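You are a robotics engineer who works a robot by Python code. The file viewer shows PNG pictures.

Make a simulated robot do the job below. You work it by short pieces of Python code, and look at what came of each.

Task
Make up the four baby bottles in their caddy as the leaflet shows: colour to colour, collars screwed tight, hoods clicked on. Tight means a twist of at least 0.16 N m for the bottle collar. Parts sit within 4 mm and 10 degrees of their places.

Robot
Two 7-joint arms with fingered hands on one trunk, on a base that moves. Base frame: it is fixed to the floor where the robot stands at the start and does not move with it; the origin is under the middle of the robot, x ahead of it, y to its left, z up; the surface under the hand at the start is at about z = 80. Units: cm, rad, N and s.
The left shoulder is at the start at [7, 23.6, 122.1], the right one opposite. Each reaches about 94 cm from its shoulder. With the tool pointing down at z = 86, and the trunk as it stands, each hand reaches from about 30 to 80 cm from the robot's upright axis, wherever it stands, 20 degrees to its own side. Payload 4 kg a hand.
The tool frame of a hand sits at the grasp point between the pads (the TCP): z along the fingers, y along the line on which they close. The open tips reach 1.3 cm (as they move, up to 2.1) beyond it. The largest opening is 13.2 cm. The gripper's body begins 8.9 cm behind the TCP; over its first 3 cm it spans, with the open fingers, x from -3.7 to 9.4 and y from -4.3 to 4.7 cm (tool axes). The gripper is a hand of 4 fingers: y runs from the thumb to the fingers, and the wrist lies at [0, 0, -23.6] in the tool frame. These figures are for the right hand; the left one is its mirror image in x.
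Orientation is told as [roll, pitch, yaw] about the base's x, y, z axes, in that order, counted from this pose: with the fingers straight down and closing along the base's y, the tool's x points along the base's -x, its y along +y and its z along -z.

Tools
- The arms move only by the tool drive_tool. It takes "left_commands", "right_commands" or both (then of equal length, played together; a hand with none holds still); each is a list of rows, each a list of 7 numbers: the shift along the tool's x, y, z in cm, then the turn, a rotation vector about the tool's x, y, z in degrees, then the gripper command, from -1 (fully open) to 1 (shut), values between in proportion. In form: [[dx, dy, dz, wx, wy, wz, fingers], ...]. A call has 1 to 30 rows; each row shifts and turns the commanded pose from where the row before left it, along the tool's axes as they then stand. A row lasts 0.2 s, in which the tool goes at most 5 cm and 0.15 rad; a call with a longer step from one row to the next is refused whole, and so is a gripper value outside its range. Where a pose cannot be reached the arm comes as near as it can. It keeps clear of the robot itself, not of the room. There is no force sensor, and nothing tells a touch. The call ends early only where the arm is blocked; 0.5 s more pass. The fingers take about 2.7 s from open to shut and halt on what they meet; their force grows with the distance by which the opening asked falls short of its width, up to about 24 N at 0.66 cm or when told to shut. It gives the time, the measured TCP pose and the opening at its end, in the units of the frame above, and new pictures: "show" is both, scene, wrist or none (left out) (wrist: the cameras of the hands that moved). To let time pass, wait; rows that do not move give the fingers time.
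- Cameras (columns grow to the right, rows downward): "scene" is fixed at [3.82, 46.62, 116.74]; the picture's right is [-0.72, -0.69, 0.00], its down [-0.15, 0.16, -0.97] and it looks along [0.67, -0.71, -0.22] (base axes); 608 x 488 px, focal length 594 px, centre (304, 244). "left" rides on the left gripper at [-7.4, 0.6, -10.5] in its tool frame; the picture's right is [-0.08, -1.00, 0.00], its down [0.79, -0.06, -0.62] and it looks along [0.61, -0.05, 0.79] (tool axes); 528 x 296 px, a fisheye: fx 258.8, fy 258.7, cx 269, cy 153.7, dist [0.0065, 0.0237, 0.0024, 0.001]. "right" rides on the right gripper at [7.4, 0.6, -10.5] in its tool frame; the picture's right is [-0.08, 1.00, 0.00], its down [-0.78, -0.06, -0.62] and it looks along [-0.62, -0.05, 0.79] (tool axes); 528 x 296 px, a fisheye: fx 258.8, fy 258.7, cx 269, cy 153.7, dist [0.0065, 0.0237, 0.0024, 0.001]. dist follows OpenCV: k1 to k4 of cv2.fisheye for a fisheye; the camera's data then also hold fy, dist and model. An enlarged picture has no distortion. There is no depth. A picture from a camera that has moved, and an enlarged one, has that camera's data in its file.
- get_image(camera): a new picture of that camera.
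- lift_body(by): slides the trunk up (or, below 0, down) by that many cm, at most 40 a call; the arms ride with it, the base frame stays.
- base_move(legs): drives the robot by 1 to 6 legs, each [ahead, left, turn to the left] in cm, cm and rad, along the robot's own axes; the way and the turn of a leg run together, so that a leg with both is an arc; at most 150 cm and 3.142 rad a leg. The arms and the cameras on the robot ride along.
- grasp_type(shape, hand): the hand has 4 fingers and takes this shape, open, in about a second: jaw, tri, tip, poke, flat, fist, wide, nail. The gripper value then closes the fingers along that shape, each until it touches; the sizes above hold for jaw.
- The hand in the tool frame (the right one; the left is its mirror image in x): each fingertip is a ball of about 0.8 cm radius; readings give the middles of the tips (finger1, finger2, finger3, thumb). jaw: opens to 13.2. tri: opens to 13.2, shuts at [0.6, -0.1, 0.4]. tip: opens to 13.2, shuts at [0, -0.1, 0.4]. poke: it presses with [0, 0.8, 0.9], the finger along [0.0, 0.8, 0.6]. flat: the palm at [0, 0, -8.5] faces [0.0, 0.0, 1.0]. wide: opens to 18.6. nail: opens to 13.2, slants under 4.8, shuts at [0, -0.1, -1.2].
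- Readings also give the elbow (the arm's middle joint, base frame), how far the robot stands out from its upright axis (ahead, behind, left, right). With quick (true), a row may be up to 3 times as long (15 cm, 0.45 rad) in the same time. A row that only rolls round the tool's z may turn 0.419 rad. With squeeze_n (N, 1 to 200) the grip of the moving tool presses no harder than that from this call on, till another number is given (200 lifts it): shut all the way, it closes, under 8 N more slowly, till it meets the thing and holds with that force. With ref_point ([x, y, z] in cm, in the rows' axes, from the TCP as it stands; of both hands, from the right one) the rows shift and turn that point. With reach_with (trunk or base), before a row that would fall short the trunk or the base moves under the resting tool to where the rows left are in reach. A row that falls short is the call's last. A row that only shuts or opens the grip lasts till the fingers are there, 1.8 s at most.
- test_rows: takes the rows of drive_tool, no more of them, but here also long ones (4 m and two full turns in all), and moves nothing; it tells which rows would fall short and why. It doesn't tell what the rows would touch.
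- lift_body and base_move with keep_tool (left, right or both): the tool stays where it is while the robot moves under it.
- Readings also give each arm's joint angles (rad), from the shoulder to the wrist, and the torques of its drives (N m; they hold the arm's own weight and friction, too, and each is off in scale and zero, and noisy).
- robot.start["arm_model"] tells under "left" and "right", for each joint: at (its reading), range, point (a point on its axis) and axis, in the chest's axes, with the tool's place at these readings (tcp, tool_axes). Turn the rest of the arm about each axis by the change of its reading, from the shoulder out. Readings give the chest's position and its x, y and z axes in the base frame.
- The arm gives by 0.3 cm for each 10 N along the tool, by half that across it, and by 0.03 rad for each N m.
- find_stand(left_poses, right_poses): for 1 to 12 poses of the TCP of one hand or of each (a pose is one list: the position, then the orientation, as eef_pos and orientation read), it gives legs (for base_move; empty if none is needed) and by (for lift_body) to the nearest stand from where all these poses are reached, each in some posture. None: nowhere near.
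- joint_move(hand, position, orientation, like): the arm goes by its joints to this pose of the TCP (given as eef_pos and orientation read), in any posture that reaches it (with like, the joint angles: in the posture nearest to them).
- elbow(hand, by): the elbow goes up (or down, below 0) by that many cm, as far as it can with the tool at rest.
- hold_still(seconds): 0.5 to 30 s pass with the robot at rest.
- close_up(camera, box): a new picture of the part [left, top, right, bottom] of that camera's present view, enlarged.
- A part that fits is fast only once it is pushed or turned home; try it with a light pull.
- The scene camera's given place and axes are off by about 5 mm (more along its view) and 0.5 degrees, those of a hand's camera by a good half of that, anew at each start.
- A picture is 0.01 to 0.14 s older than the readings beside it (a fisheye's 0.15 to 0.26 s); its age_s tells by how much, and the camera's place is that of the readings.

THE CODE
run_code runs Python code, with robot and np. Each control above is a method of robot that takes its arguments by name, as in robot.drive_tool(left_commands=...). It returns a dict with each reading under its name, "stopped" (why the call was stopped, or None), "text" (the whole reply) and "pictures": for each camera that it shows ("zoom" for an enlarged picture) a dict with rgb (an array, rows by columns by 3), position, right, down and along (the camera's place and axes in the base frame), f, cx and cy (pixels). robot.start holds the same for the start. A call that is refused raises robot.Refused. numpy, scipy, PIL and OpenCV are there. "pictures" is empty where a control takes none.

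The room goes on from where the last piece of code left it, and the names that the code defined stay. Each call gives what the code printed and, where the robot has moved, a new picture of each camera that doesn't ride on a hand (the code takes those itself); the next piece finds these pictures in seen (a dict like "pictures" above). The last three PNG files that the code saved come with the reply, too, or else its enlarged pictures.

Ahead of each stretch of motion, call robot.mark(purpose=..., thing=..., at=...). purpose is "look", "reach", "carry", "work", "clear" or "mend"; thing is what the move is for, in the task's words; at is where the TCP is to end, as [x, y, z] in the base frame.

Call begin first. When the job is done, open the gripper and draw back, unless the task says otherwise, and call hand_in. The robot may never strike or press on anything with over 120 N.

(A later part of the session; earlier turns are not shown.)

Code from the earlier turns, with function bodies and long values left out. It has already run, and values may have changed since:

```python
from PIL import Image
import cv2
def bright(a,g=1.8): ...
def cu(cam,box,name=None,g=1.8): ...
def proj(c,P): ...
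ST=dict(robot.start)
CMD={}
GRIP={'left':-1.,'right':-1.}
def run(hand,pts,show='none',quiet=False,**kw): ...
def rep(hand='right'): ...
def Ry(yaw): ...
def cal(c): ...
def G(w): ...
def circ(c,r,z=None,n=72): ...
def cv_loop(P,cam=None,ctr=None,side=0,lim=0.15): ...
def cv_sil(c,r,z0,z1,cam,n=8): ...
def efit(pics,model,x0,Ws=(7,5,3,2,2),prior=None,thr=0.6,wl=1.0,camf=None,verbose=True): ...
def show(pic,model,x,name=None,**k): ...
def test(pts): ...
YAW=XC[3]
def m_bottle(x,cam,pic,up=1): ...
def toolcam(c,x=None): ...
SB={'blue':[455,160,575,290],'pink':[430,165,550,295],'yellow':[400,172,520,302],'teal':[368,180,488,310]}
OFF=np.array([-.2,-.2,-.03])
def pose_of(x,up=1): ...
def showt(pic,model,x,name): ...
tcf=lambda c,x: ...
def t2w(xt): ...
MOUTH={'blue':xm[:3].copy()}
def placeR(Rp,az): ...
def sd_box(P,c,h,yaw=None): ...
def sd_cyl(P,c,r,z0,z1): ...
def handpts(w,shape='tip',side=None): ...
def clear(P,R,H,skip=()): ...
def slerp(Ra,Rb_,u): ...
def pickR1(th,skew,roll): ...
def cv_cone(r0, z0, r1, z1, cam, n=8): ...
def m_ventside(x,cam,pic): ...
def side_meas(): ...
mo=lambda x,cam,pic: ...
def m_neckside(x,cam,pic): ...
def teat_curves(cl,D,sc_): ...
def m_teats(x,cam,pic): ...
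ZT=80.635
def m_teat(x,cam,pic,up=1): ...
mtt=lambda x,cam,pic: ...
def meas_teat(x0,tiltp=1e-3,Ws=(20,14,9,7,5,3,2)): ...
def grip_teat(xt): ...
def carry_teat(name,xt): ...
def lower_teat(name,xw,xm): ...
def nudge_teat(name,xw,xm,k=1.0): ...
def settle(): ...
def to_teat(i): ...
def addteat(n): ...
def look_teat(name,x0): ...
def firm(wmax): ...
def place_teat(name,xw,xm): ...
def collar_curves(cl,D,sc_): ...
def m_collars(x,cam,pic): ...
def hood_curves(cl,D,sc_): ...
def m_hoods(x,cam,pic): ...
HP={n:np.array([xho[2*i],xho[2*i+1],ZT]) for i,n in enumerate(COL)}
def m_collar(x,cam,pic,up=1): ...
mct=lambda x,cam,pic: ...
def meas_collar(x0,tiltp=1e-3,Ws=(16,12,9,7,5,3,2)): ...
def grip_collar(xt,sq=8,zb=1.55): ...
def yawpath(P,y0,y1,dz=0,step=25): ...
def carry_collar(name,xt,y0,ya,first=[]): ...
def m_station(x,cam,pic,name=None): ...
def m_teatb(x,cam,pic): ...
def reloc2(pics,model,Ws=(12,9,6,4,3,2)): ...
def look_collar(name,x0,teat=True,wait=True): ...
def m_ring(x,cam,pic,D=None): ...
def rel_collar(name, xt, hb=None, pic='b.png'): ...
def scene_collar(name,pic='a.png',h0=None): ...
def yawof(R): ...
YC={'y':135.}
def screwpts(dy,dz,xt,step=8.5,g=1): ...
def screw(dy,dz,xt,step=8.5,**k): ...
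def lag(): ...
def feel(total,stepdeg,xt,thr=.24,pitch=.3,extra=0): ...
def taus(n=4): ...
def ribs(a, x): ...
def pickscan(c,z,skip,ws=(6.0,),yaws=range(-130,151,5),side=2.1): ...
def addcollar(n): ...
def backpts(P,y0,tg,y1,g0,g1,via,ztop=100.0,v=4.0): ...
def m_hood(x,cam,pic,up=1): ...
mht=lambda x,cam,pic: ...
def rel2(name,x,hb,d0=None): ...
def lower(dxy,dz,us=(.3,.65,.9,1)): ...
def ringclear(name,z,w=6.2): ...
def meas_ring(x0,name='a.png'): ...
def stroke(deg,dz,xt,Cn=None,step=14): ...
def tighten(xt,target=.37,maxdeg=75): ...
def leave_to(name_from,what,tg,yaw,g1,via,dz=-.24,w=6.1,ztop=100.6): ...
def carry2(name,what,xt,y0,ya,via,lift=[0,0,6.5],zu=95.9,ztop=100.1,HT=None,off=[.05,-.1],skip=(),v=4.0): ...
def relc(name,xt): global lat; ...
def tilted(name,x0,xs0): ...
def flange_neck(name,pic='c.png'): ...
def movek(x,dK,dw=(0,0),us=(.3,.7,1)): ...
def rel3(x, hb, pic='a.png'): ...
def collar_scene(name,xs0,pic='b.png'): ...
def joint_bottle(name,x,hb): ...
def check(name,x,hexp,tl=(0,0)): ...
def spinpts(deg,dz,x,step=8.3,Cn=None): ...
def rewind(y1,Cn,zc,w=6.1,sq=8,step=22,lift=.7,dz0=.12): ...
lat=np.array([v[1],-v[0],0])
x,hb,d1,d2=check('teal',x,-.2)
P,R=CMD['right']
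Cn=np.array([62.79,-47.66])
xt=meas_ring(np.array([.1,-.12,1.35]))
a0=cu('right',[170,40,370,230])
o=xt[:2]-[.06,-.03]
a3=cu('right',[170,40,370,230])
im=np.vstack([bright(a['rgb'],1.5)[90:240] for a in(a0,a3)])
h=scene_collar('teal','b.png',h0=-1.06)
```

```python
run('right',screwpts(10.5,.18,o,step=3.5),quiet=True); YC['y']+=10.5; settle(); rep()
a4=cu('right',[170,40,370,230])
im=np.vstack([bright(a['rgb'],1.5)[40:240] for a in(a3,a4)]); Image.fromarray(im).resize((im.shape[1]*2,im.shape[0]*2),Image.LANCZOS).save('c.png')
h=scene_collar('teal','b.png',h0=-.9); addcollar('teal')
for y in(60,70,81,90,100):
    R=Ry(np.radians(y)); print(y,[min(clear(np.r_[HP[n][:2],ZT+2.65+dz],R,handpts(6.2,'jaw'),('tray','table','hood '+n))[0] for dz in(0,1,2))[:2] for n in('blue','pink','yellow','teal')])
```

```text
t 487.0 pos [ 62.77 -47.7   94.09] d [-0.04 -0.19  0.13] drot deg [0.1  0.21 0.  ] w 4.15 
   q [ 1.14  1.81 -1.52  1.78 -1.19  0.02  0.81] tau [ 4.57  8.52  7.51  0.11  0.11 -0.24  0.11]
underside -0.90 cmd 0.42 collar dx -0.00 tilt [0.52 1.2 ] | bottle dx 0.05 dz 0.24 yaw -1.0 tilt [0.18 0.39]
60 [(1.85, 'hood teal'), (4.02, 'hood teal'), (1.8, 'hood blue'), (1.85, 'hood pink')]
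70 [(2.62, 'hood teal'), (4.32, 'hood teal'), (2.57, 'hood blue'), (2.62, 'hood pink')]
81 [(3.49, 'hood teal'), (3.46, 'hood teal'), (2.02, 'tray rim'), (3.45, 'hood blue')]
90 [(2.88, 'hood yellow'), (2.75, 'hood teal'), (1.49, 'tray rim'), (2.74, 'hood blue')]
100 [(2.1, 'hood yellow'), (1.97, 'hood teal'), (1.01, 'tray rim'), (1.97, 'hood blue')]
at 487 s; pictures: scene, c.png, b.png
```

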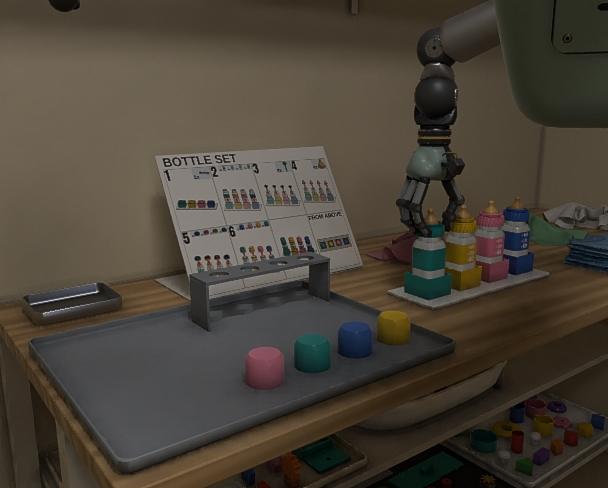

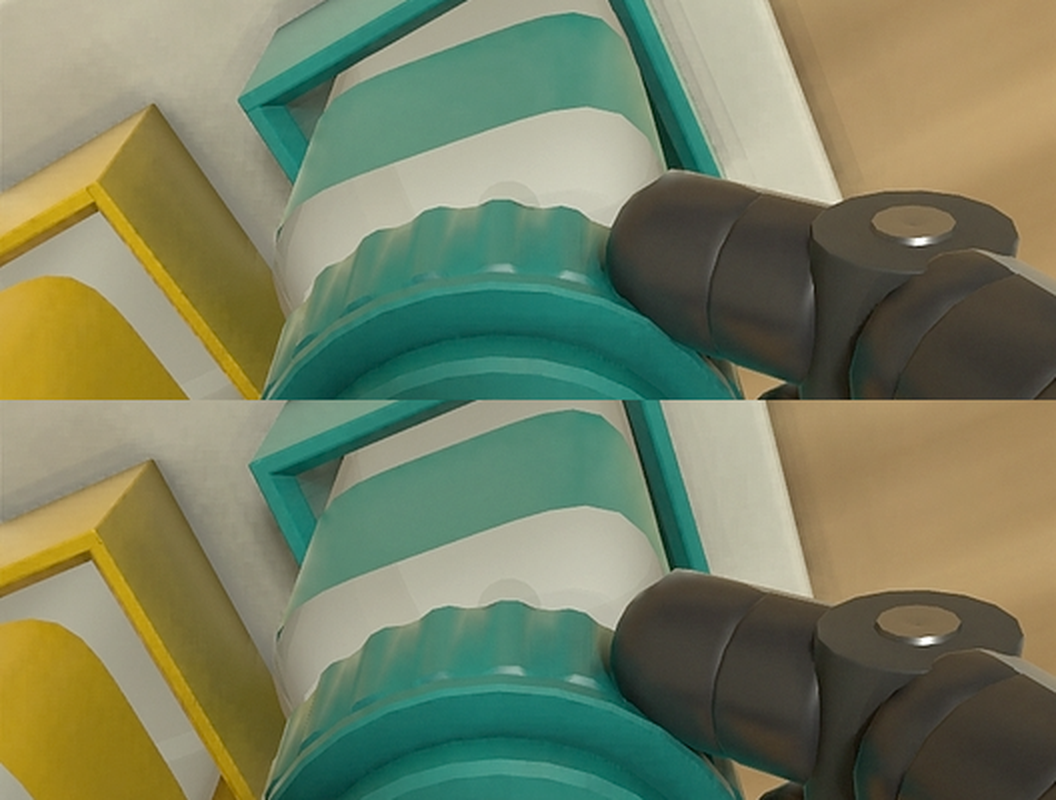

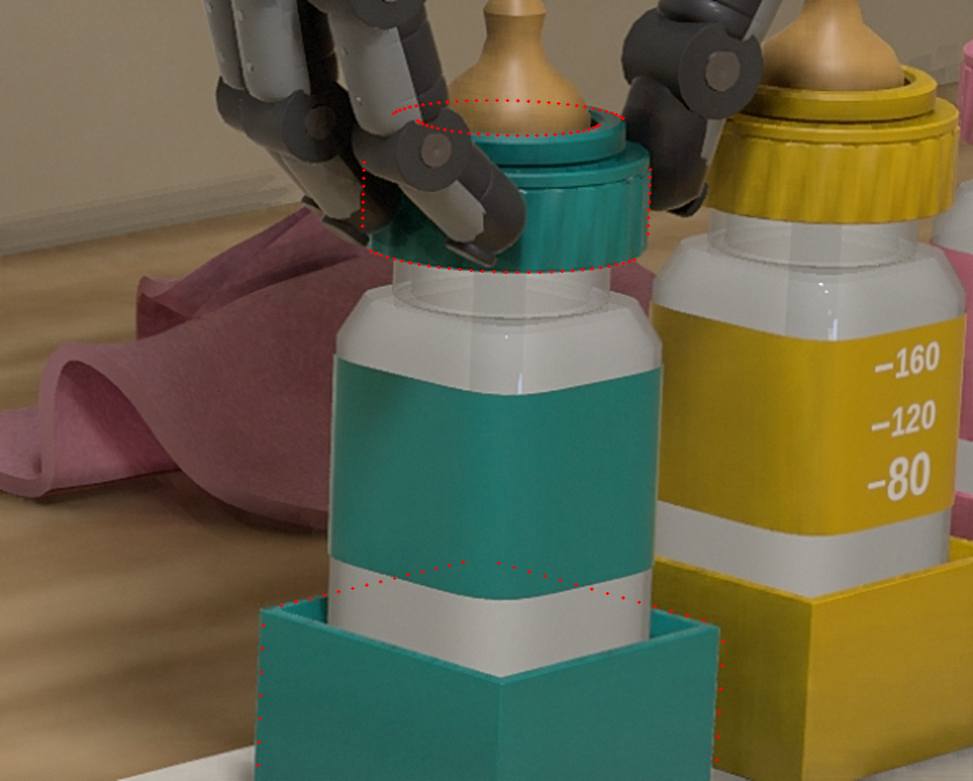

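```python
P,R=CMD['right']; g=G(6.3)
for n in('blue','yellow','teal','pink'):
    tg=HP[n]+OFF+[0,0,5.9]
    for via in([([62,-39,100],8,.35),([59,-27,95],7,.75)],[([60,-36,99],8,.45)]):
        pts=backpts(P,YC['y'],tg,60,g,g,via,ztop=100.2); pts+=[(tg-[0,0,3.3],pts[-1][1],g)]
        print(n,len(pts),test(pts),min(clear(p_,R_,handpts(6.3,'jaw'),('tray','table'))[0] for p_,R_,_ in pts[3:-1]))
```

```text
blue 18 every row is in reach (1.23, 'top teal', (0.0, -4.0, 0.0))
blue 18 every row is in reach (1.31, 'top teal', (0.0, -4.0, 0.0))
yellow 18 every row is in reach (1.23, 'top teal', (0.0, -4.0, 0.0))
yellow 18 every row is in reach (1.31, 'top teal', (0.0, -4.0, 0.0))
teal 19 every row is in reach (1.28, 'top teal', (0.0, -4.0, 0.0))
teal 18 every row is in reach (1.37, 'top teal', (0.0, -4.0, 0.0))
pink 21 every row is in reach (1.27, 'top teal', (0.0, -4.0, 0.0))
pink 20 every row is in reach (1.39, 'top teal', (0.0, -4.0, 0.0))
at 487 s; pictures: scene
```

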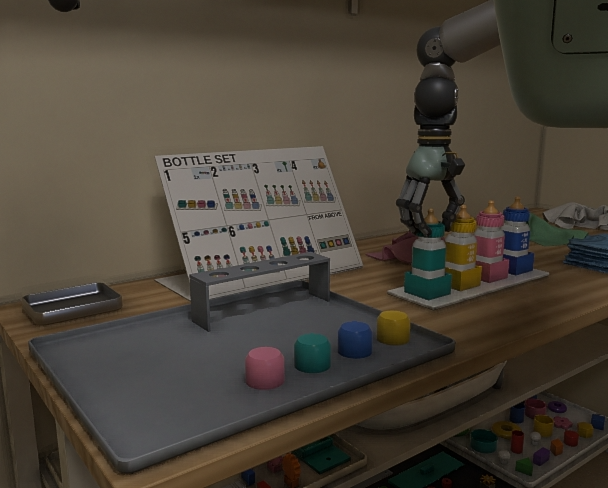

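```python
def meas_hood(x0,name='a.png',tp=.01,rng=.5,dzs=(-.2,0,.2)):
    a=cu('right',[160,20,380,240]); cc=toolcam(a); g=cv2.GaussianBlur(a['rgb'].astype(np.float32),(0,0),1.5); gm=np.sqrt((cv2.Sobel(g,cv2.CV_32F,1,0)**2+cv2.Sobel(g,cv2.CV_32F,0,1)**2).sum(2))
    Q=np.concatenate([c[0][c[2]] for c in mht(np.r_[x0[:3],0,0],cc['position'],a)])
    def sc_(d):
        uv=proj(cc,Q+d).astype(np.float32); return np.sqrt(cv2.remap(gm,uv[:,:1]-.5,uv[:,1:]-.5,cv2.INTER_LINEAR)).mean()
    gr=np.arange(-rng,rng+.01,.05); b=max((sc_(np.array([i,j,k])),i,j,k) for i in gr for j in gr for k in dzs)
    x=efit([a],mht,np.r_[x0[:3]+b[1:],0,0],camf=tcf,prior=[9,9,9,tp,tp],Ws=(7,5,3,2,2)); showt(a,mht,x,name); return x
leave_to('teal collar','blue hood',HP['blue']+OFF+[0,0,5.9],60,G(6.3),[([60.5,-36,99],8,.45)],dz=-.2,ztop=100.3)
xh=meas_hood(np.array([0,0,6.1]),tp=1e-3)
h=scene_collar('teal','b.png',h0=-1.06)
s=cu('scene',[400,180,545,290],'c.png')
```

```text
(1.22, 'top teal', (0.0, -4.0, 0.0))
t 493.0 pos [ 55.78 -18.22  86.82] d [-0.16 -0.28  0.31] drot deg [ 0.18 -0.04 -0.07] w 6.16 
   q [ 0.89  1.24 -1.38  2.2  -1.31 -0.44  0.22] tau [10.58  7.4   5.95  3.49  0.24 -0.36  0.05]
  fit [-0.142 -0.321  6.068 -0.     0.001] n 113 inl 0.96 med 0.27
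underside -1.07 cmd -7.04 collar dx -0.13 tilt [-0.24 -0.41] | bottle dx -0.12 dz 0.03 yaw -1.6 tilt [-0.18 -0.41]
at 494 s; pictures: scene, a.png, b.png, c.png
```

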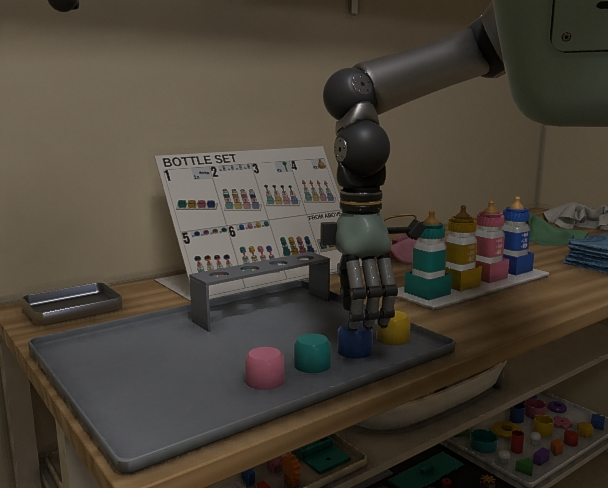

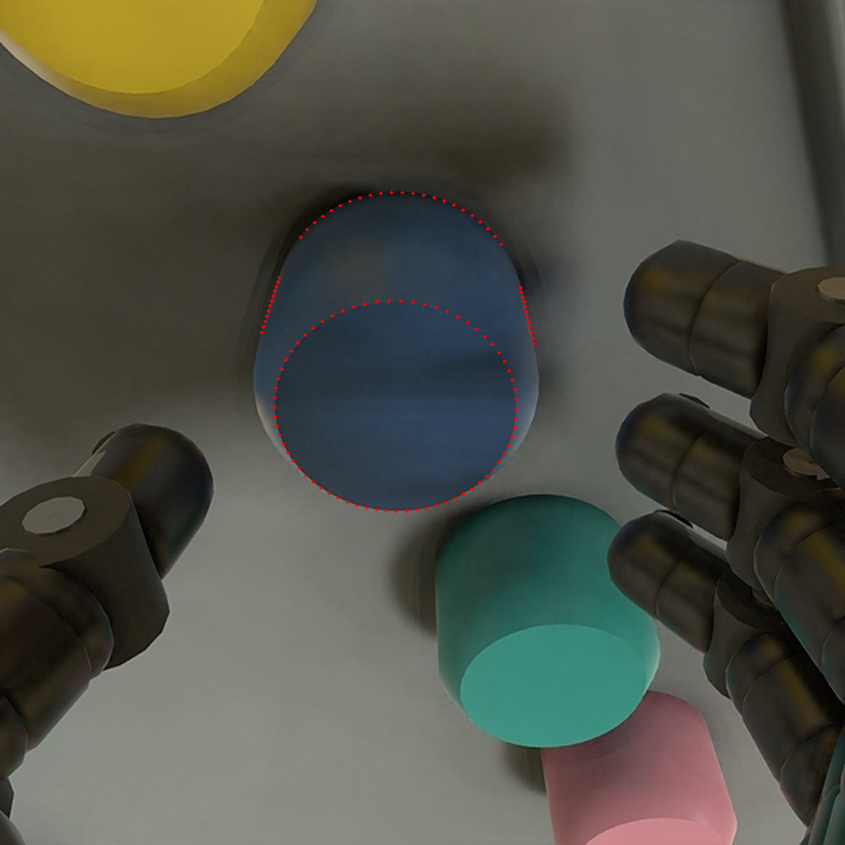

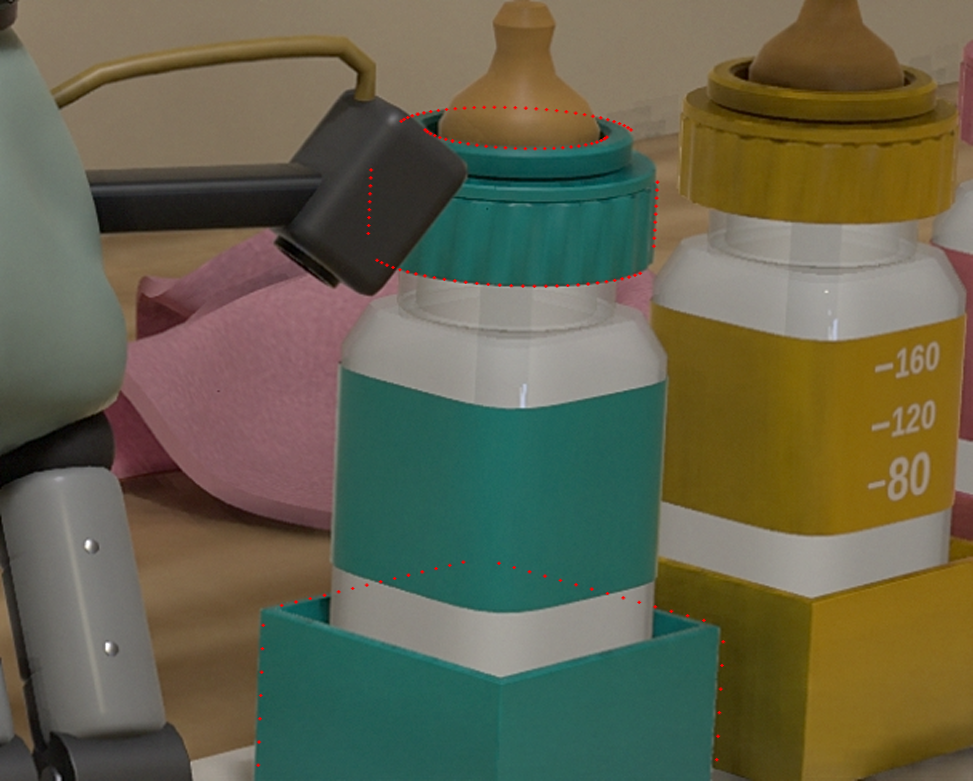

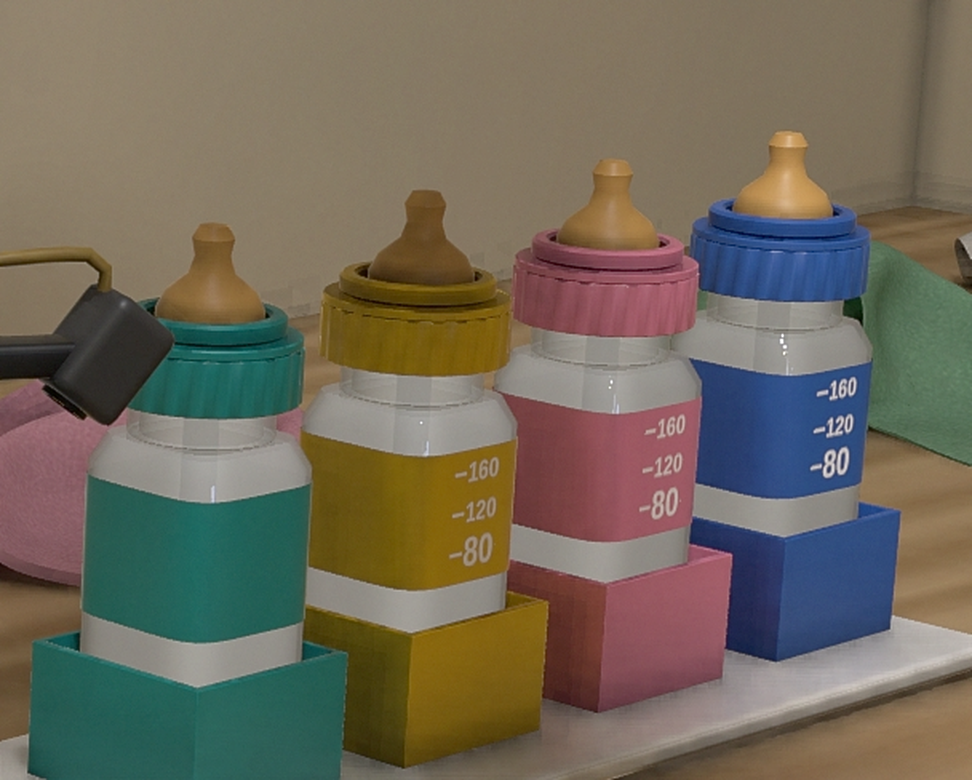

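```python
def grip_hood(xh,sq=8,zb=2.55):
    P,R=CMD['right']; tg=P+R@(xh[:3]-[.08,-.1,zb]); g=GRIP['right']; Ph=np.r_[tg[:2],P[2]]
    r=run('right',[(Ph+(tg-Ph)*u,R,g) for u in(.3,.7,.95,1)]+[(tg,R,1)]*5,squeeze_n=sq); print(r['right_fingertips'])
    return meas_hood(np.array([.1,-.1,zb]),tp=.03)
xh=grip_hood(xh)
```

```text
t 496.7 pos [ 55.95 -18.08  83.3 ] d [-0.29 -0.22  0.31] drot deg [ 0.23  0.06 -0.07] w 4.12 
   q [ 0.82  1.2  -1.4   2.12 -1.22 -0.49  0.14] tau [11.23  7.49  6.25  3.78  0.05 -0.19  0.1 ]
[[2.31, 2.16, 0.49], [-0.02, 3.14, 0.53], [-2.27, 2.21, 0.63], [-0.08, -3.29, 0.32]]
  fit [ 0.167 -0.149  2.529  0.004  0.002] n 109 inl 0.99 med 0.23
at 497 s; pictures: scene, a.png
```

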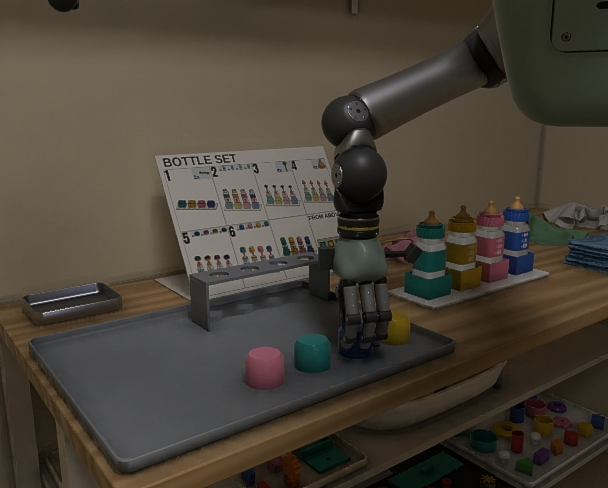

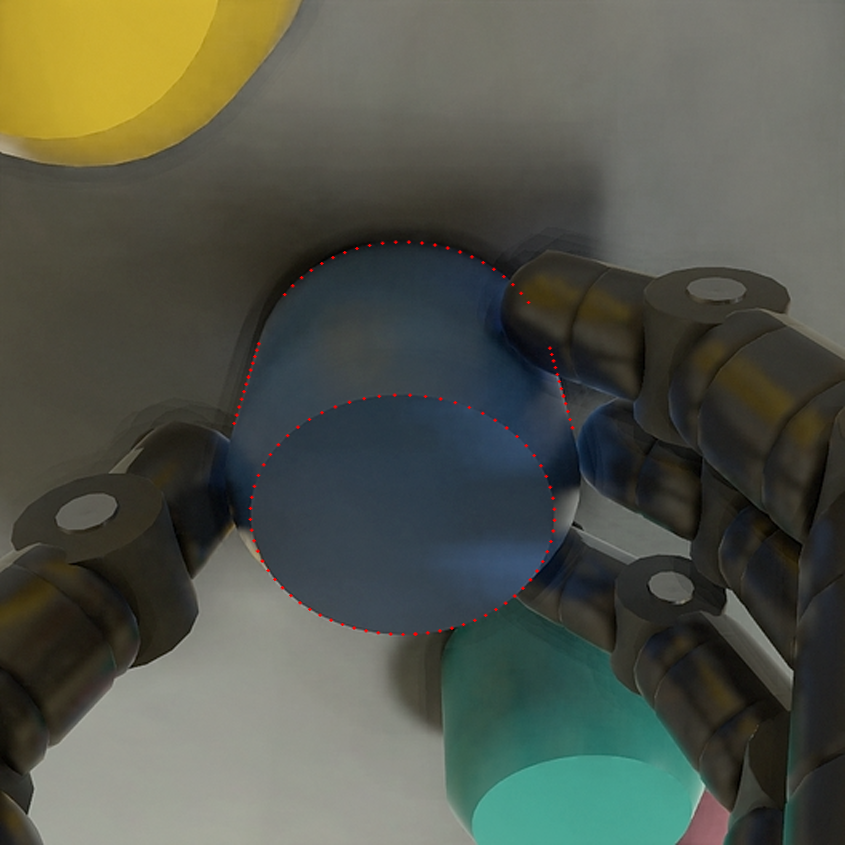

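```python
def hoodHT(xh): return np.vstack([handpts(5.2,'jaw',1.4)]+[[[2.35*np.cos(a_),2.35*np.sin(a_),z_,.25] for a_ in np.arange(0,6.3,.3)] for z_ in(xh[2]-.2,1)]+[[[0,0,xh[2]-.2,.25]]])
def collar_rel(x,hb,name,pic='a.png'):
    # offsets of bottle band and collar from the middle of the hood's opening (world axes); hb: hood's underside above the mouth
    a=cu('right',[185,0,355,170]); R=CMD['right'][1]; cc=toolcam(a); cw=dict(cc); cw['position']=R@(cc['position']-x[:3])
    for k in('right','down','along'): cw[k]=R@cc[k]
    cf=lambda c,y:cw; mb=lambda y,cam,pic:m_bottle(y,cam,pic)[2:]
    def mc(y,cam,pic):
        cl=cam-y[:3]; o=np.zeros(3); return [(y[:3]+Q,T,m) for Q,T,m in [cv_loop(circ(o,2.66,0,n=90),cl,side=1,lim=.45)]]
    g=cv2.GaussianBlur(a['rgb'].astype(np.float32),(0,0),1.5); gm=np.sqrt((cv2.Sobel(g,cv2.CV_32F,1,0)**2+cv2.Sobel(g,cv2.CV_32F,0,1)**2).sum(2))
    def score(model,y):
        Q=np.concatenate([c[0][c[2]] for c in model(y,cw['position'],a)]); uv=proj(cw,Q).astype(np.float32)
        return np.sqrt(cv2.remap(gm,uv[:,:1]-.5,uv[:,1:]-.5,cv2.INTER_LINEAR)).mean()
    gr=np.arange(-.6,.61,.1)
    b=max((score(mb,np.r_[i,j,-hb,YAW+k,0,0]),i,j,k) for i in gr for j in gr for k in(-.07,-.02,.03))
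    xb_=efit([a],mb,[b[1],b[2],-hb,YAW+b[3],0,0],camf=cf,prior=[9,9,.01,1,.002,.002],Ws=(6,4,3,2),verbose=False)
    xc_=efit([a],mc,[xb_[0],xb_[1],-hb-1.09],camf=cf,prior=[9,9,.01],Ws=(10,8,6,5),verbose=False)
    print('band-hood',xb_[:2],'collar-hood',xc_[:2],'| scene-left: band %.2f collar %.2f'%(-xb_[:3]@lat,-xc_@lat),'yaw %.1f'%np.degrees(xb_[3]-YAW))
    im=cv2.resize(bright(a['rgb'],1.3),None,fx=1.6,fy=1.6,interpolation=cv2.INTER_CUBIC)
    for Q,T,m in mb(xb_,cw['position'],a)+mc(xc_,cw['position'],a):
        if m.any():
            for p in proj(cw,Q[m])*1.6-.5: cv2.circle(im,tuple((p*16).astype(int)),17,(255,0,0),-1,cv2.LINE_AA,4)
    Image.fromarray(im).save(pic); return xb_[:2],xc_[:2]
def hood_scene(name,hexp,pic='b.png'):
    global lat
    b=SB[name]; s=cu('scene',[b[0]+33,b[1]+14,b[2]-33,b[1]+72]); c=cal(s)
    v=MOUTH[name]-c['position']; v[2]=0; v/=np.linalg.norm(v); lat=np.array([v[1],-v[0],0]); o=np.zeros(3)
    def mh(y,cam,pic_):
        R=pose_of(y); cl=R.T@(cam-y[:3]); cs=[cv_loop(circ(o,2.58,0,n=90),cl,side=1,lim=.15)]+cv_sil(o,2.58,.1,1.0,cl,10)
        return [(y[:3]+Q@R.T,T@R.T,m) for Q,T,m in cs]
    def mc(y,cam,pic_):
        R=pose_of(y); cl=R.T@(cam-y[:3]); cs=[cv_loop(circ(o,2.66,0,n=90),cl,side=1,lim=.15)]+cv_sil(o,2.66,.2,1.5,cl,12)
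        return [(y[:3]+Q@R.T,T@R.T,m) for Q,T,m in cs]
    g=cv2.GaussianBlur(s['rgb'].astype(np.float32),(0,0),2); gm=np.sqrt((cv2.Sobel(g,cv2.CV_32F,1,0)**2+cv2.Sobel(g,cv2.CV_32F,0,1)**2).sum(2))
    def q(m,y):
        Q=np.concatenate([k[0][k[2]] for k in m(y,c['position'],s)]); uv=proj(c,Q).astype(np.float32)
        return np.sqrt(cv2.remap(gm,uv[:,:1]-.5,uv[:,1:]-.5,cv2.INTER_LINEAR)).mean()
    out=[]
    for m,h0,dzs in((mh,hexp,np.arange(-.3,.31,.04)),(mc,-1.08,np.arange(-.12,.13,.04))):
        bb=max((q(m,np.r_[MOUTH[name]-lat*i+[0,0,h0+k],-.005,-.005]),i,k) for i in np.arange(-.5,.51,.04) for k in dzs)
        y=efit([s],m,np.r_[MOUTH[name]-lat*bb[1]+[0,0,h0+bb[2]],-.005,-.005],prior=[9,.01,9,.01,.01],Ws=(6,4,3,2),verbose=False); out.append(y)
    yh,yc=out; hb=yh[2]-MOUTH[name][2]
    print('hood: underside %.2f left %.2f tilt'%(hb,-(yh[:3]-MOUTH[name])@lat),np.degrees(yh[3:]),'| collar: underside %.2f left %.2f tilt'%(yc[2]-MOUTH[name][2],-(yc[:3]-MOUTH[name])@lat),np.degrees(yc[3:]),'| collar-hood left %.2f, hood over collar underside %.2f'%(-(yc[:3]-yh[:3])@lat,yh[2]-yc[2]))
    show(s,lambda _,cam,p:mh(yh,cam,p)+mc(yc,cam,p),0,pic); return hb,-(yc[:3]-yh[:3])@lat
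def hcheck(name,xh,hexp):
    xh=efit([cu('right',[160,20,380,240])],mht,xh,camf=tcf,prior=[9,9,9,1,1],Ws=(8,5,3,2,2),verbose=False); print('hood in tool',xh)
    hb,sl=hood_scene(name,hexp); d1,d2=collar_rel(xh,hb,name); return xh,hb,d1,d2,sl
carry2('blue','hood',xh,50,60,[([60.5,-36,101],8,.5),([61,-52,101.5],2,.8)],lift=[0,0,8],zu=96.3,ztop=101.4,HT=hoodHT(xh),off=[.03,-.17])
xh,hb,d1,d2,sl=hcheck('blue',xh,2.85)
```

```text
20 (1.28, 'top teal', (1.0, -2.0, 2.0))
t 502.4 pos [ 58.38 -74.28  98.91] d [ 0.11 -0.21  0.08] drot deg [ 0.02  0.21 -0.15] w 4.13 
   q [ 0.65  1.8  -1.33  0.9  -1.12  0.55 -1.23] tau [ 2.42 20.18  4.43 -4.05  0.2  -0.4   0.13]
[[2.23, 2.11, 0.5], [0.02, 3.12, 0.55], [-2.26, 2.1, 0.54], [-0.04, -3.37, 0.32]]
hood in tool [ 0.21 -0.13  2.5   0.01  0.01]
hood: underside 2.70 left 0.12 tilt [-0.41 -0.35] | collar: underside -1.09 left -0.00 tilt [-0.65 -0.28] | collar-hood left -0.12, hood over collar underside 3.79
band-hood [-0.03  0.06] collar-hood [-0.06  0.03] | scene-left: band -0.00 collar -0.05 yaw -2.6
at 503 s; pictures: scene, b.png, a.png
```

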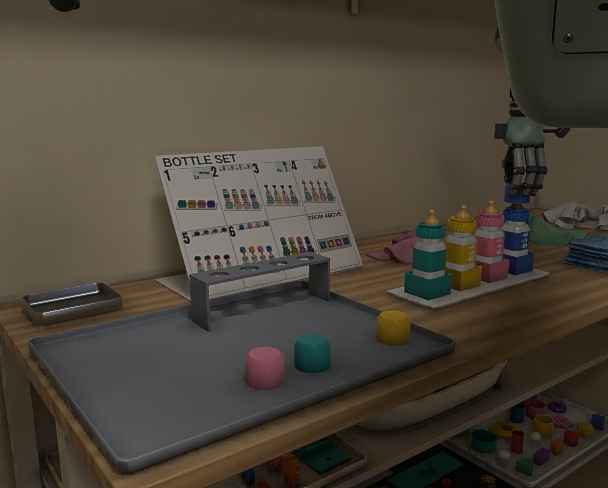

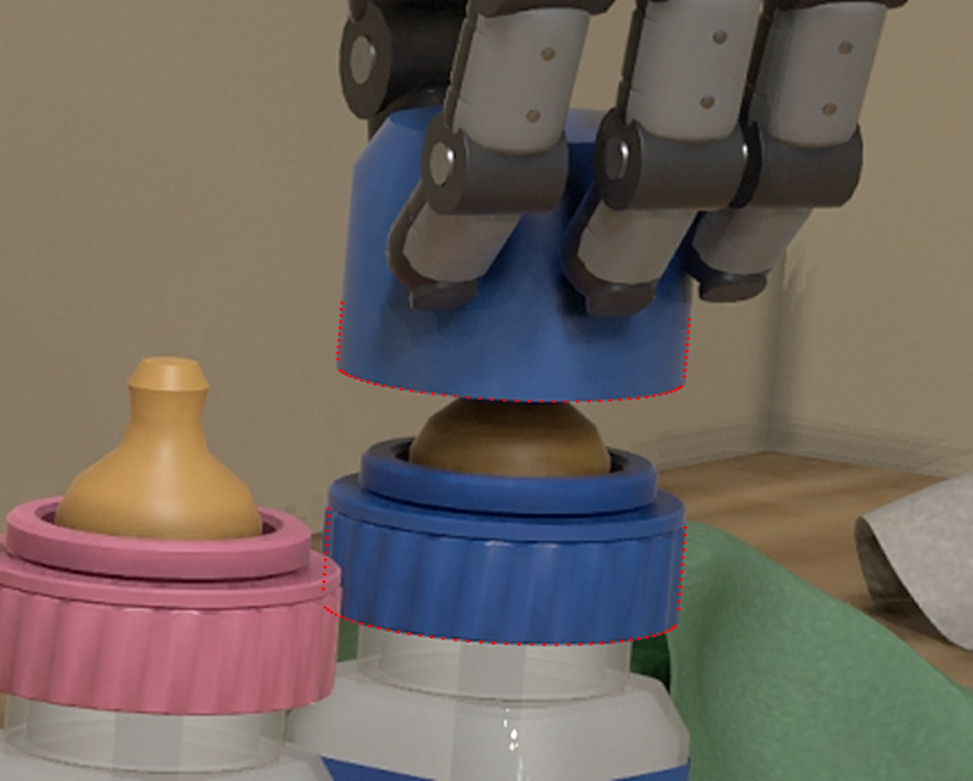

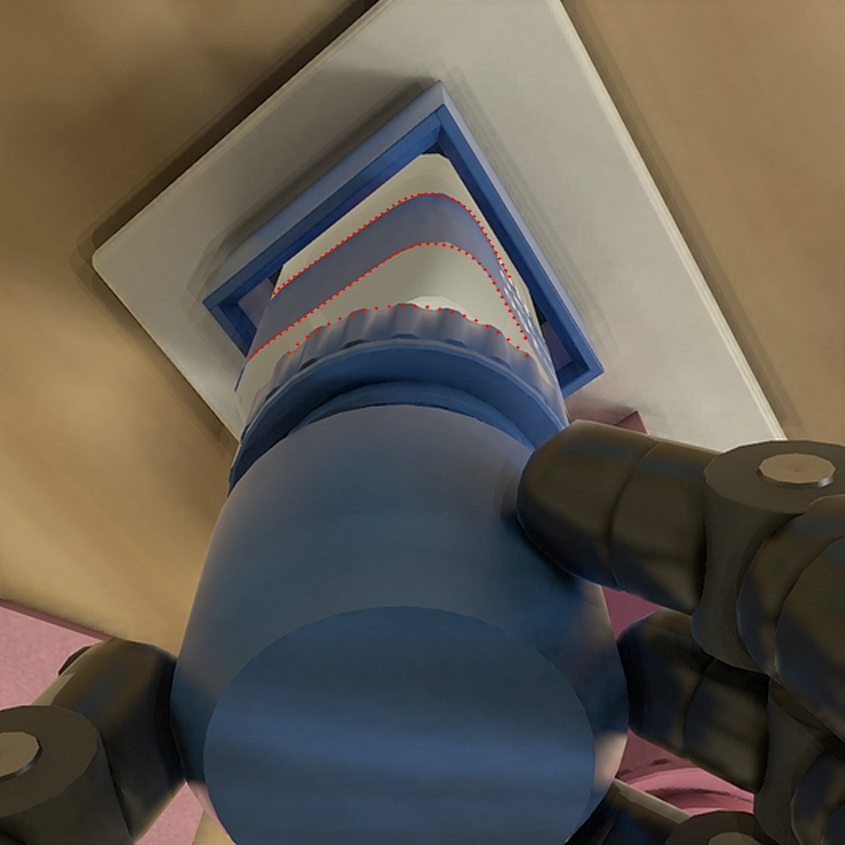

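```python
movek(xh,[-.06,.025,-(hb-1.58)],us=(.3,.65,.9,1))
xh,hb,d1,d2,sl=hcheck('blue',xh,1.58)
```

```text
t 504.5 pos [ 58.2  -74.36  97.88] d [-0.01 -0.31  0.17] drot deg [-0.05  0.12 -0.15] w 4.13 
   q [ 0.66  1.78 -1.38  0.91 -1.08  0.55 -1.21] tau [ 2.21 19.63  4.4  -4.22  0.1  -0.36  0.06]
hood in tool [ 0.21 -0.13  2.49  0.01  0.01]
hood: underside 1.58 left 0.06 tilt [-0.47 -0.32] | collar: underside -1.09 left -0.00 tilt [-0.59 -0.2 ] | collar-hood left -0.06, hood over collar underside 2.67
band-hood [0.02 0.07] collar-hood [-0.02  0.04] | scene-left: band 0.04 collar -0.01 yaw -2.6
at 504 s; pictures: scene, b.png, a.png
```

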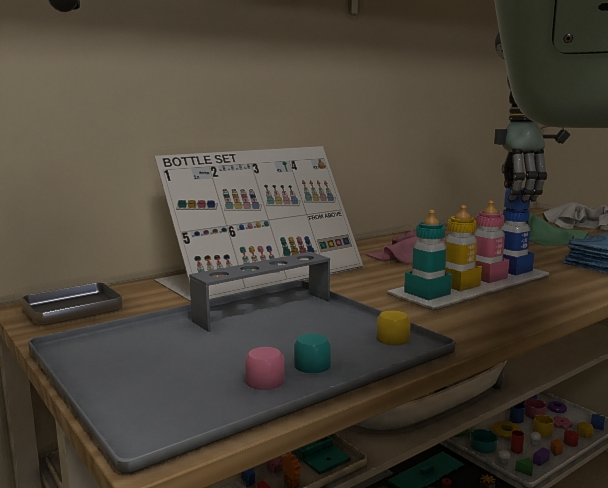

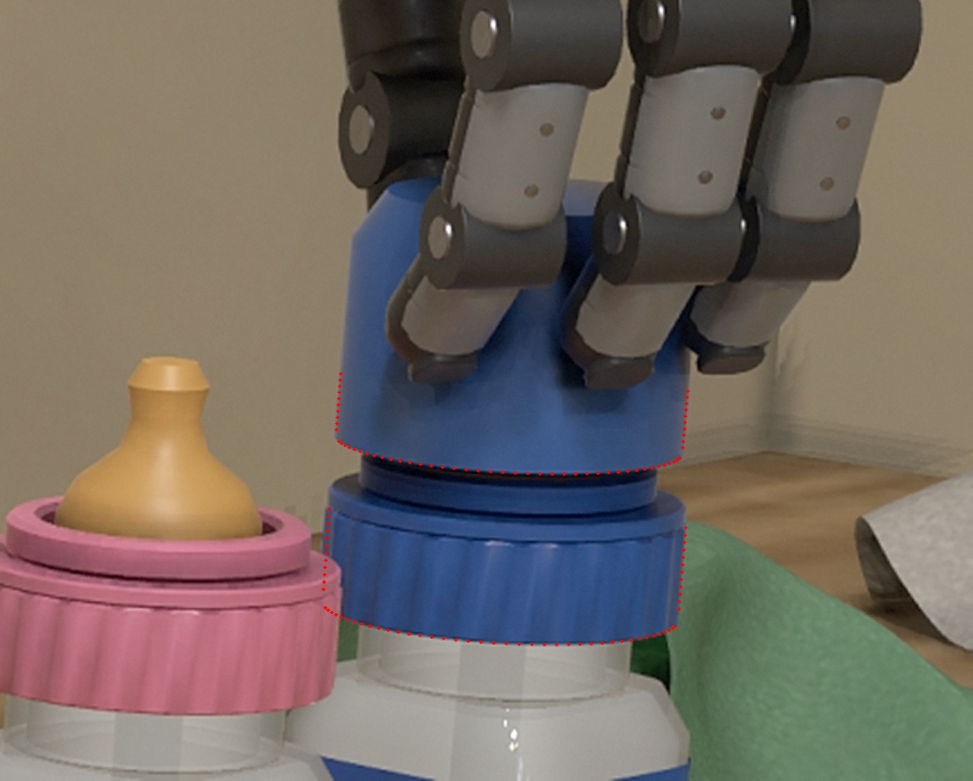

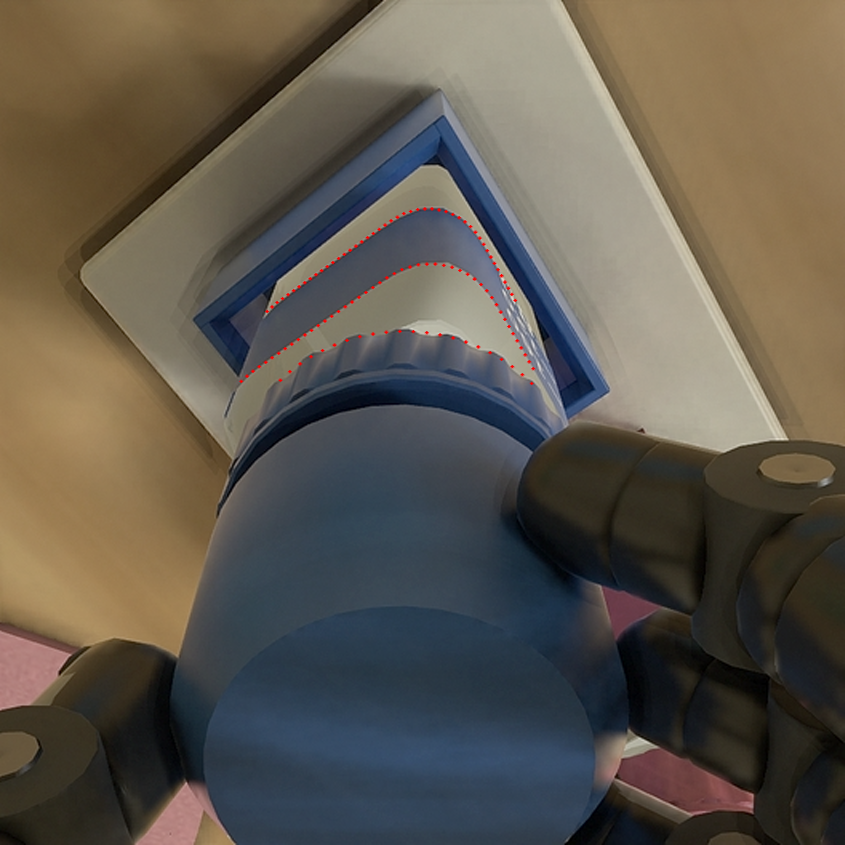

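```python
robot.mark(purpose='work',thing='blue hood',at=[58.2,-74.1,96.9])
movek(xh,[-.01,.02,-.6],us=(.3,.65,.9,1))
xh,hb,d1,d2,sl=hcheck('blue',xh,1.0)
```

```text
t 506.0 pos [ 57.98 -74.18  97.16] d [-0.22 -0.15  0.05] drot deg [-0.05  0.12 -0.15] w 4.13 
   q [ 0.67  1.78 -1.41  0.92 -1.06  0.55 -1.19] tau [ 2.32 19.66  4.29 -4.45  0.05 -0.3   0.08]
hood in tool [ 0.22 -0.14  2.49  0.01  0.01]
hood: underside 0.96 left 0.00 tilt [-0.39 -0.29] | collar: underside -1.09 left -0.02 tilt [-0.7 -0.3] | collar-hood left -0.02, hood over collar underside 2.06
band-hood [0.1  0.01] collar-hood [ 0.05 -0.02] | scene-left: band 0.09 collar 0.04 yaw -2.4
at 506 s; pictures: scene, b.png, a.png
```

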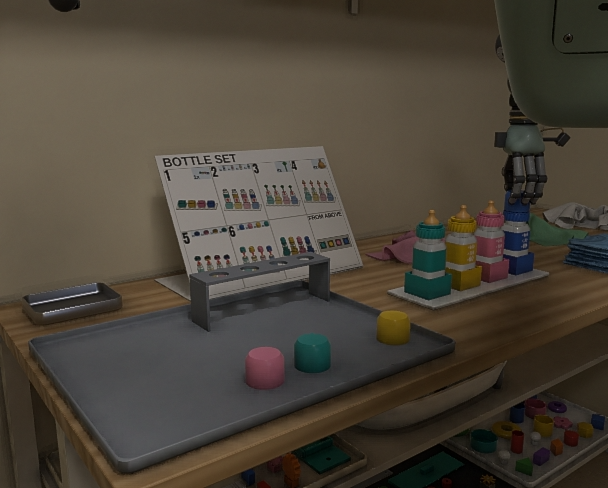

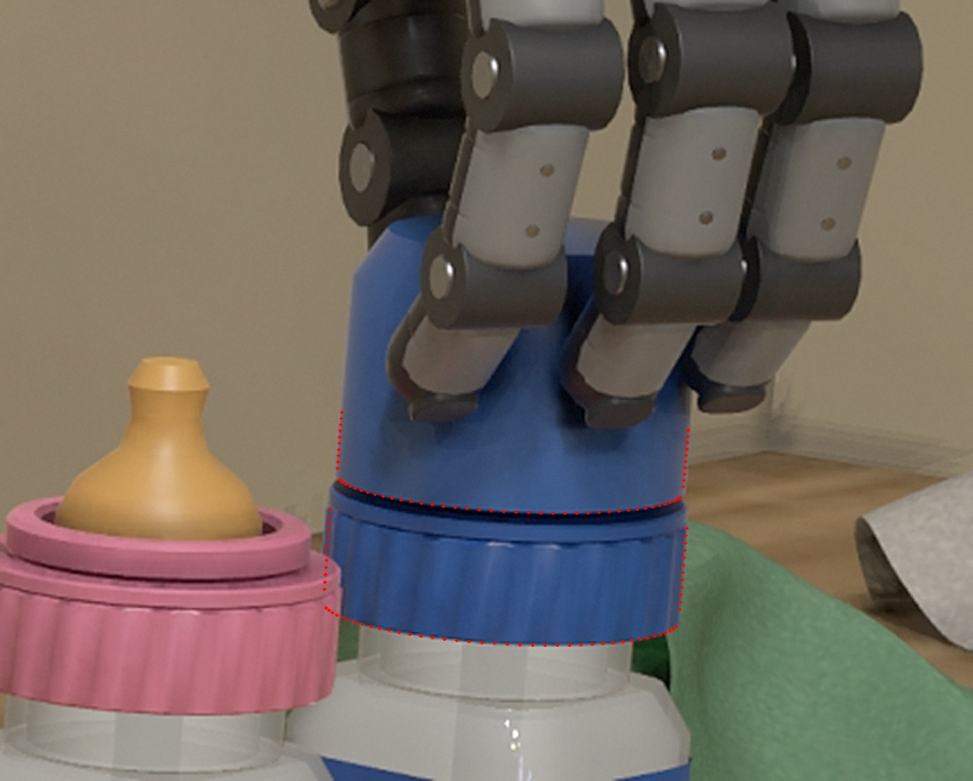

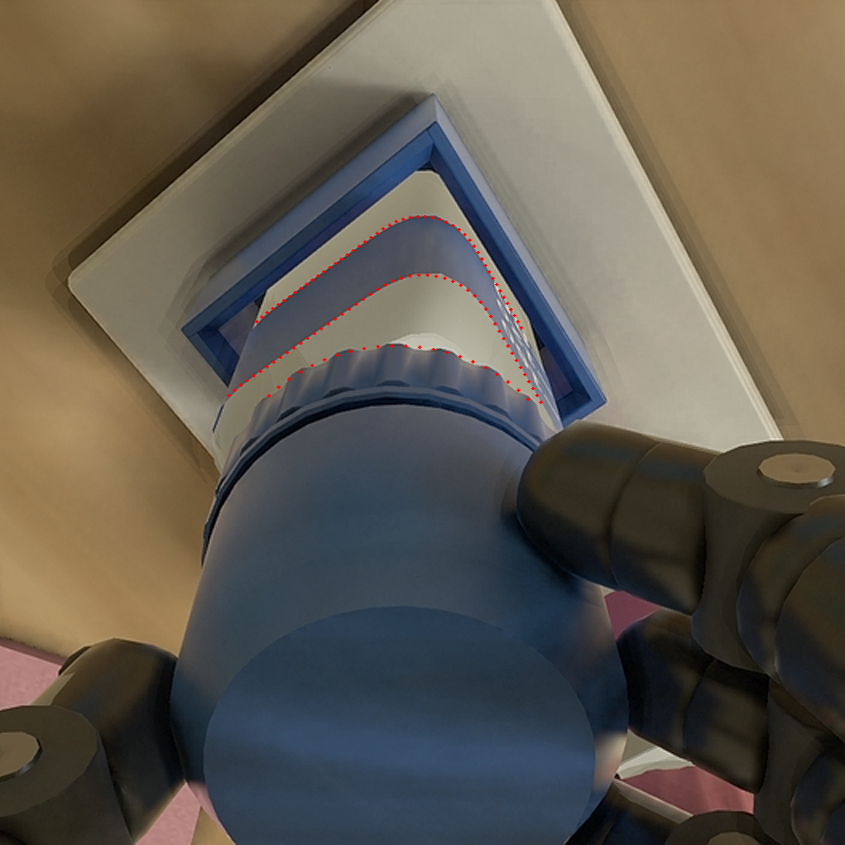

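```python
P,R=CMD['right']; P0h=P.copy()
run('right',[(P,R,1)]*2+[(P-[0,0,d],R,1) for d in(.2,.45,.7,.85,.85)],squeeze_n=22); settle(); rep(); print(ST['right_fingertips'])
xh,hb,d1,d2,sl=hcheck('blue',xh,.82)
```

```text
t 507.5 pos [ 58.01 -74.27  96.95] d [-0.19 -0.24  0.69] drot deg [-0.24 -0.1  -0.21] w 4.06 
   q [ 0.67  1.77 -1.42  0.9  -1.04  0.56 -1.19] tau [ 1.21 14.09  3.   -2.44 -0.07 -0.17  0.02]
t 508.0 pos [ 58.01 -74.28  96.94] d [-0.19 -0.25  0.68] drot deg [-0.16 -0.01 -0.21] w 4.06 
   q [ 0.67  1.77 -1.41  0.9  -1.05  0.56 -1.19] tau [ 0.63 13.88  2.95 -2.25  0.01 -0.25  0.11]
[[2.21, 2.09, 0.39], [0.06, 3.02, 0.41], [-2.31, 1.91, 0.58], [-0.04, -3.29, 0.32]]
hood in tool [ 0.21 -0.11  2.4   0.    0.01]
hood: underside 0.46 left -0.01 tilt [-0.63  0.39] | collar: underside -1.12 left -0.03 tilt [-0.66 -0.25] | collar-hood left -0.02, hood over collar underside 1.57
band-hood [ 0.01 -0.01] collar-hood [-0.05 -0.04] | scene-left: band 0.01 collar -0.07 yaw -2.6
at 508 s; pictures: scene, b.png, a.png
```

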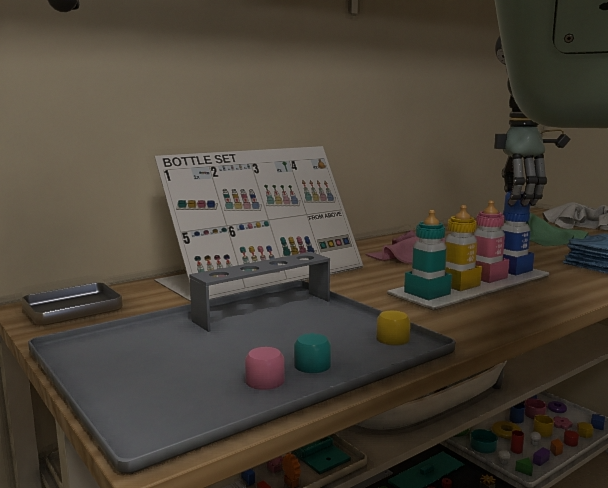

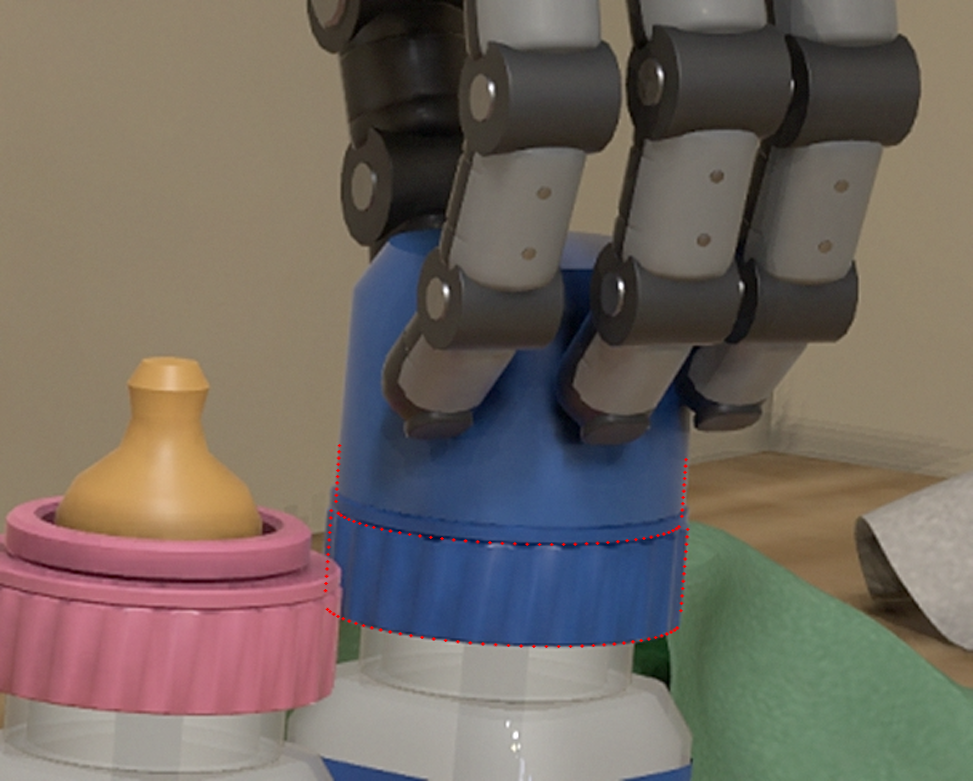

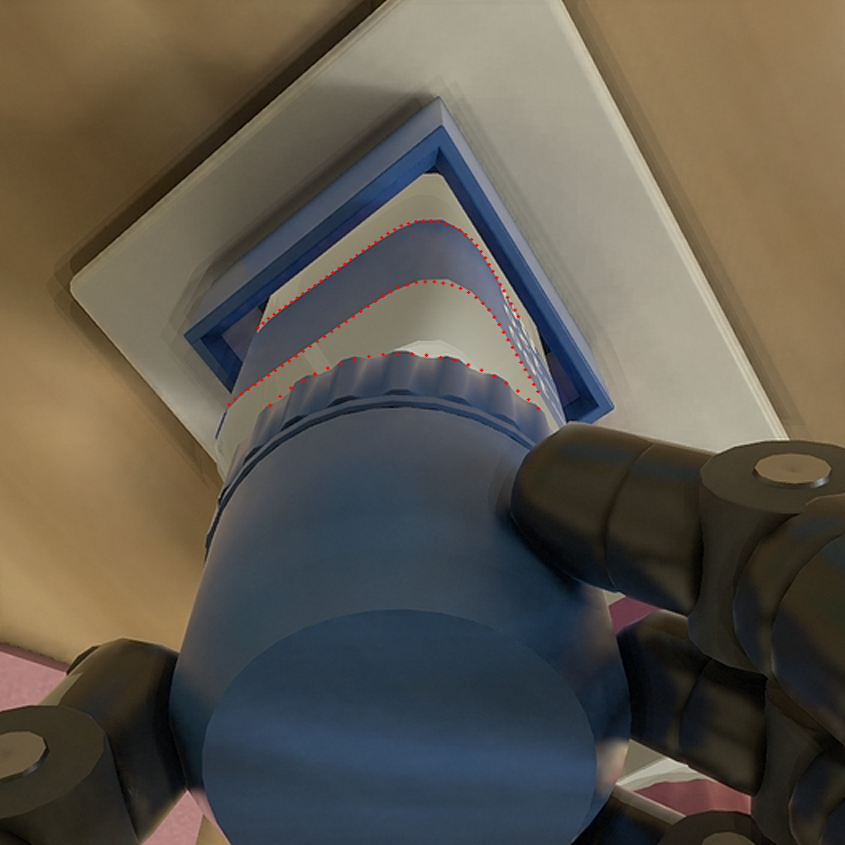

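```python
sA=cu('scene',[490,190,545,240])
P,R=CMD['right']
run('right',[(P+[0,0,d],R,1) for d in(.35,.65,.9,1.0)],quiet=True); settle(); rep()
sB=cu('scene',[490,190,545,240])
im=np.hstack([bright(s['rgb'],1.8)[:,60:480] for s in(sA,sB)]); Image.fromarray(im).resize((int(im.shape[1]*1.4),int(im.shape[0]*1.4)),Image.LANCZOS).save('c.png')
def bottle_scene(name):
    b=SB[name]; s=cu('scene',[b[0]+20,b[1]+30,b[2]-20,b[1]+110]); best=None
    xn=efit([s],m_bottle,[*MOUTH[name],YAW,0,0],prior=[1,.02,1,.2,.02,.02],Ws=(24,18,14,10,8,5,3,2),verbose=False)
    print('bottle dx %.2f dz %.2f yaw %.1f'%(xn[0]-MOUTH[name][0],xn[2]-MOUTH[name][2],np.degrees(xn[3]-YAW)),'tilt',np.degrees(xn[4:])); return xn[2]-MOUTH[name][2]
dzb=bottle_scene('blue')
```

```text
t 509.6 pos [ 58.19 -74.33  97.28] d [-0.01 -0.3   0.02] drot deg [ 0.06  0.25 -0.15] w 4.06 
   q [ 0.67  1.78 -1.4   0.91 -1.06  0.56 -1.2 ] tau [ 2.5  20.37  4.13 -4.02  0.22 -0.39  0.11]
bottle dx -0.03 dz 0.39 yaw -2.4 tilt [-0.85 -0.32]
at 510 s; pictures: scene, c.png
```

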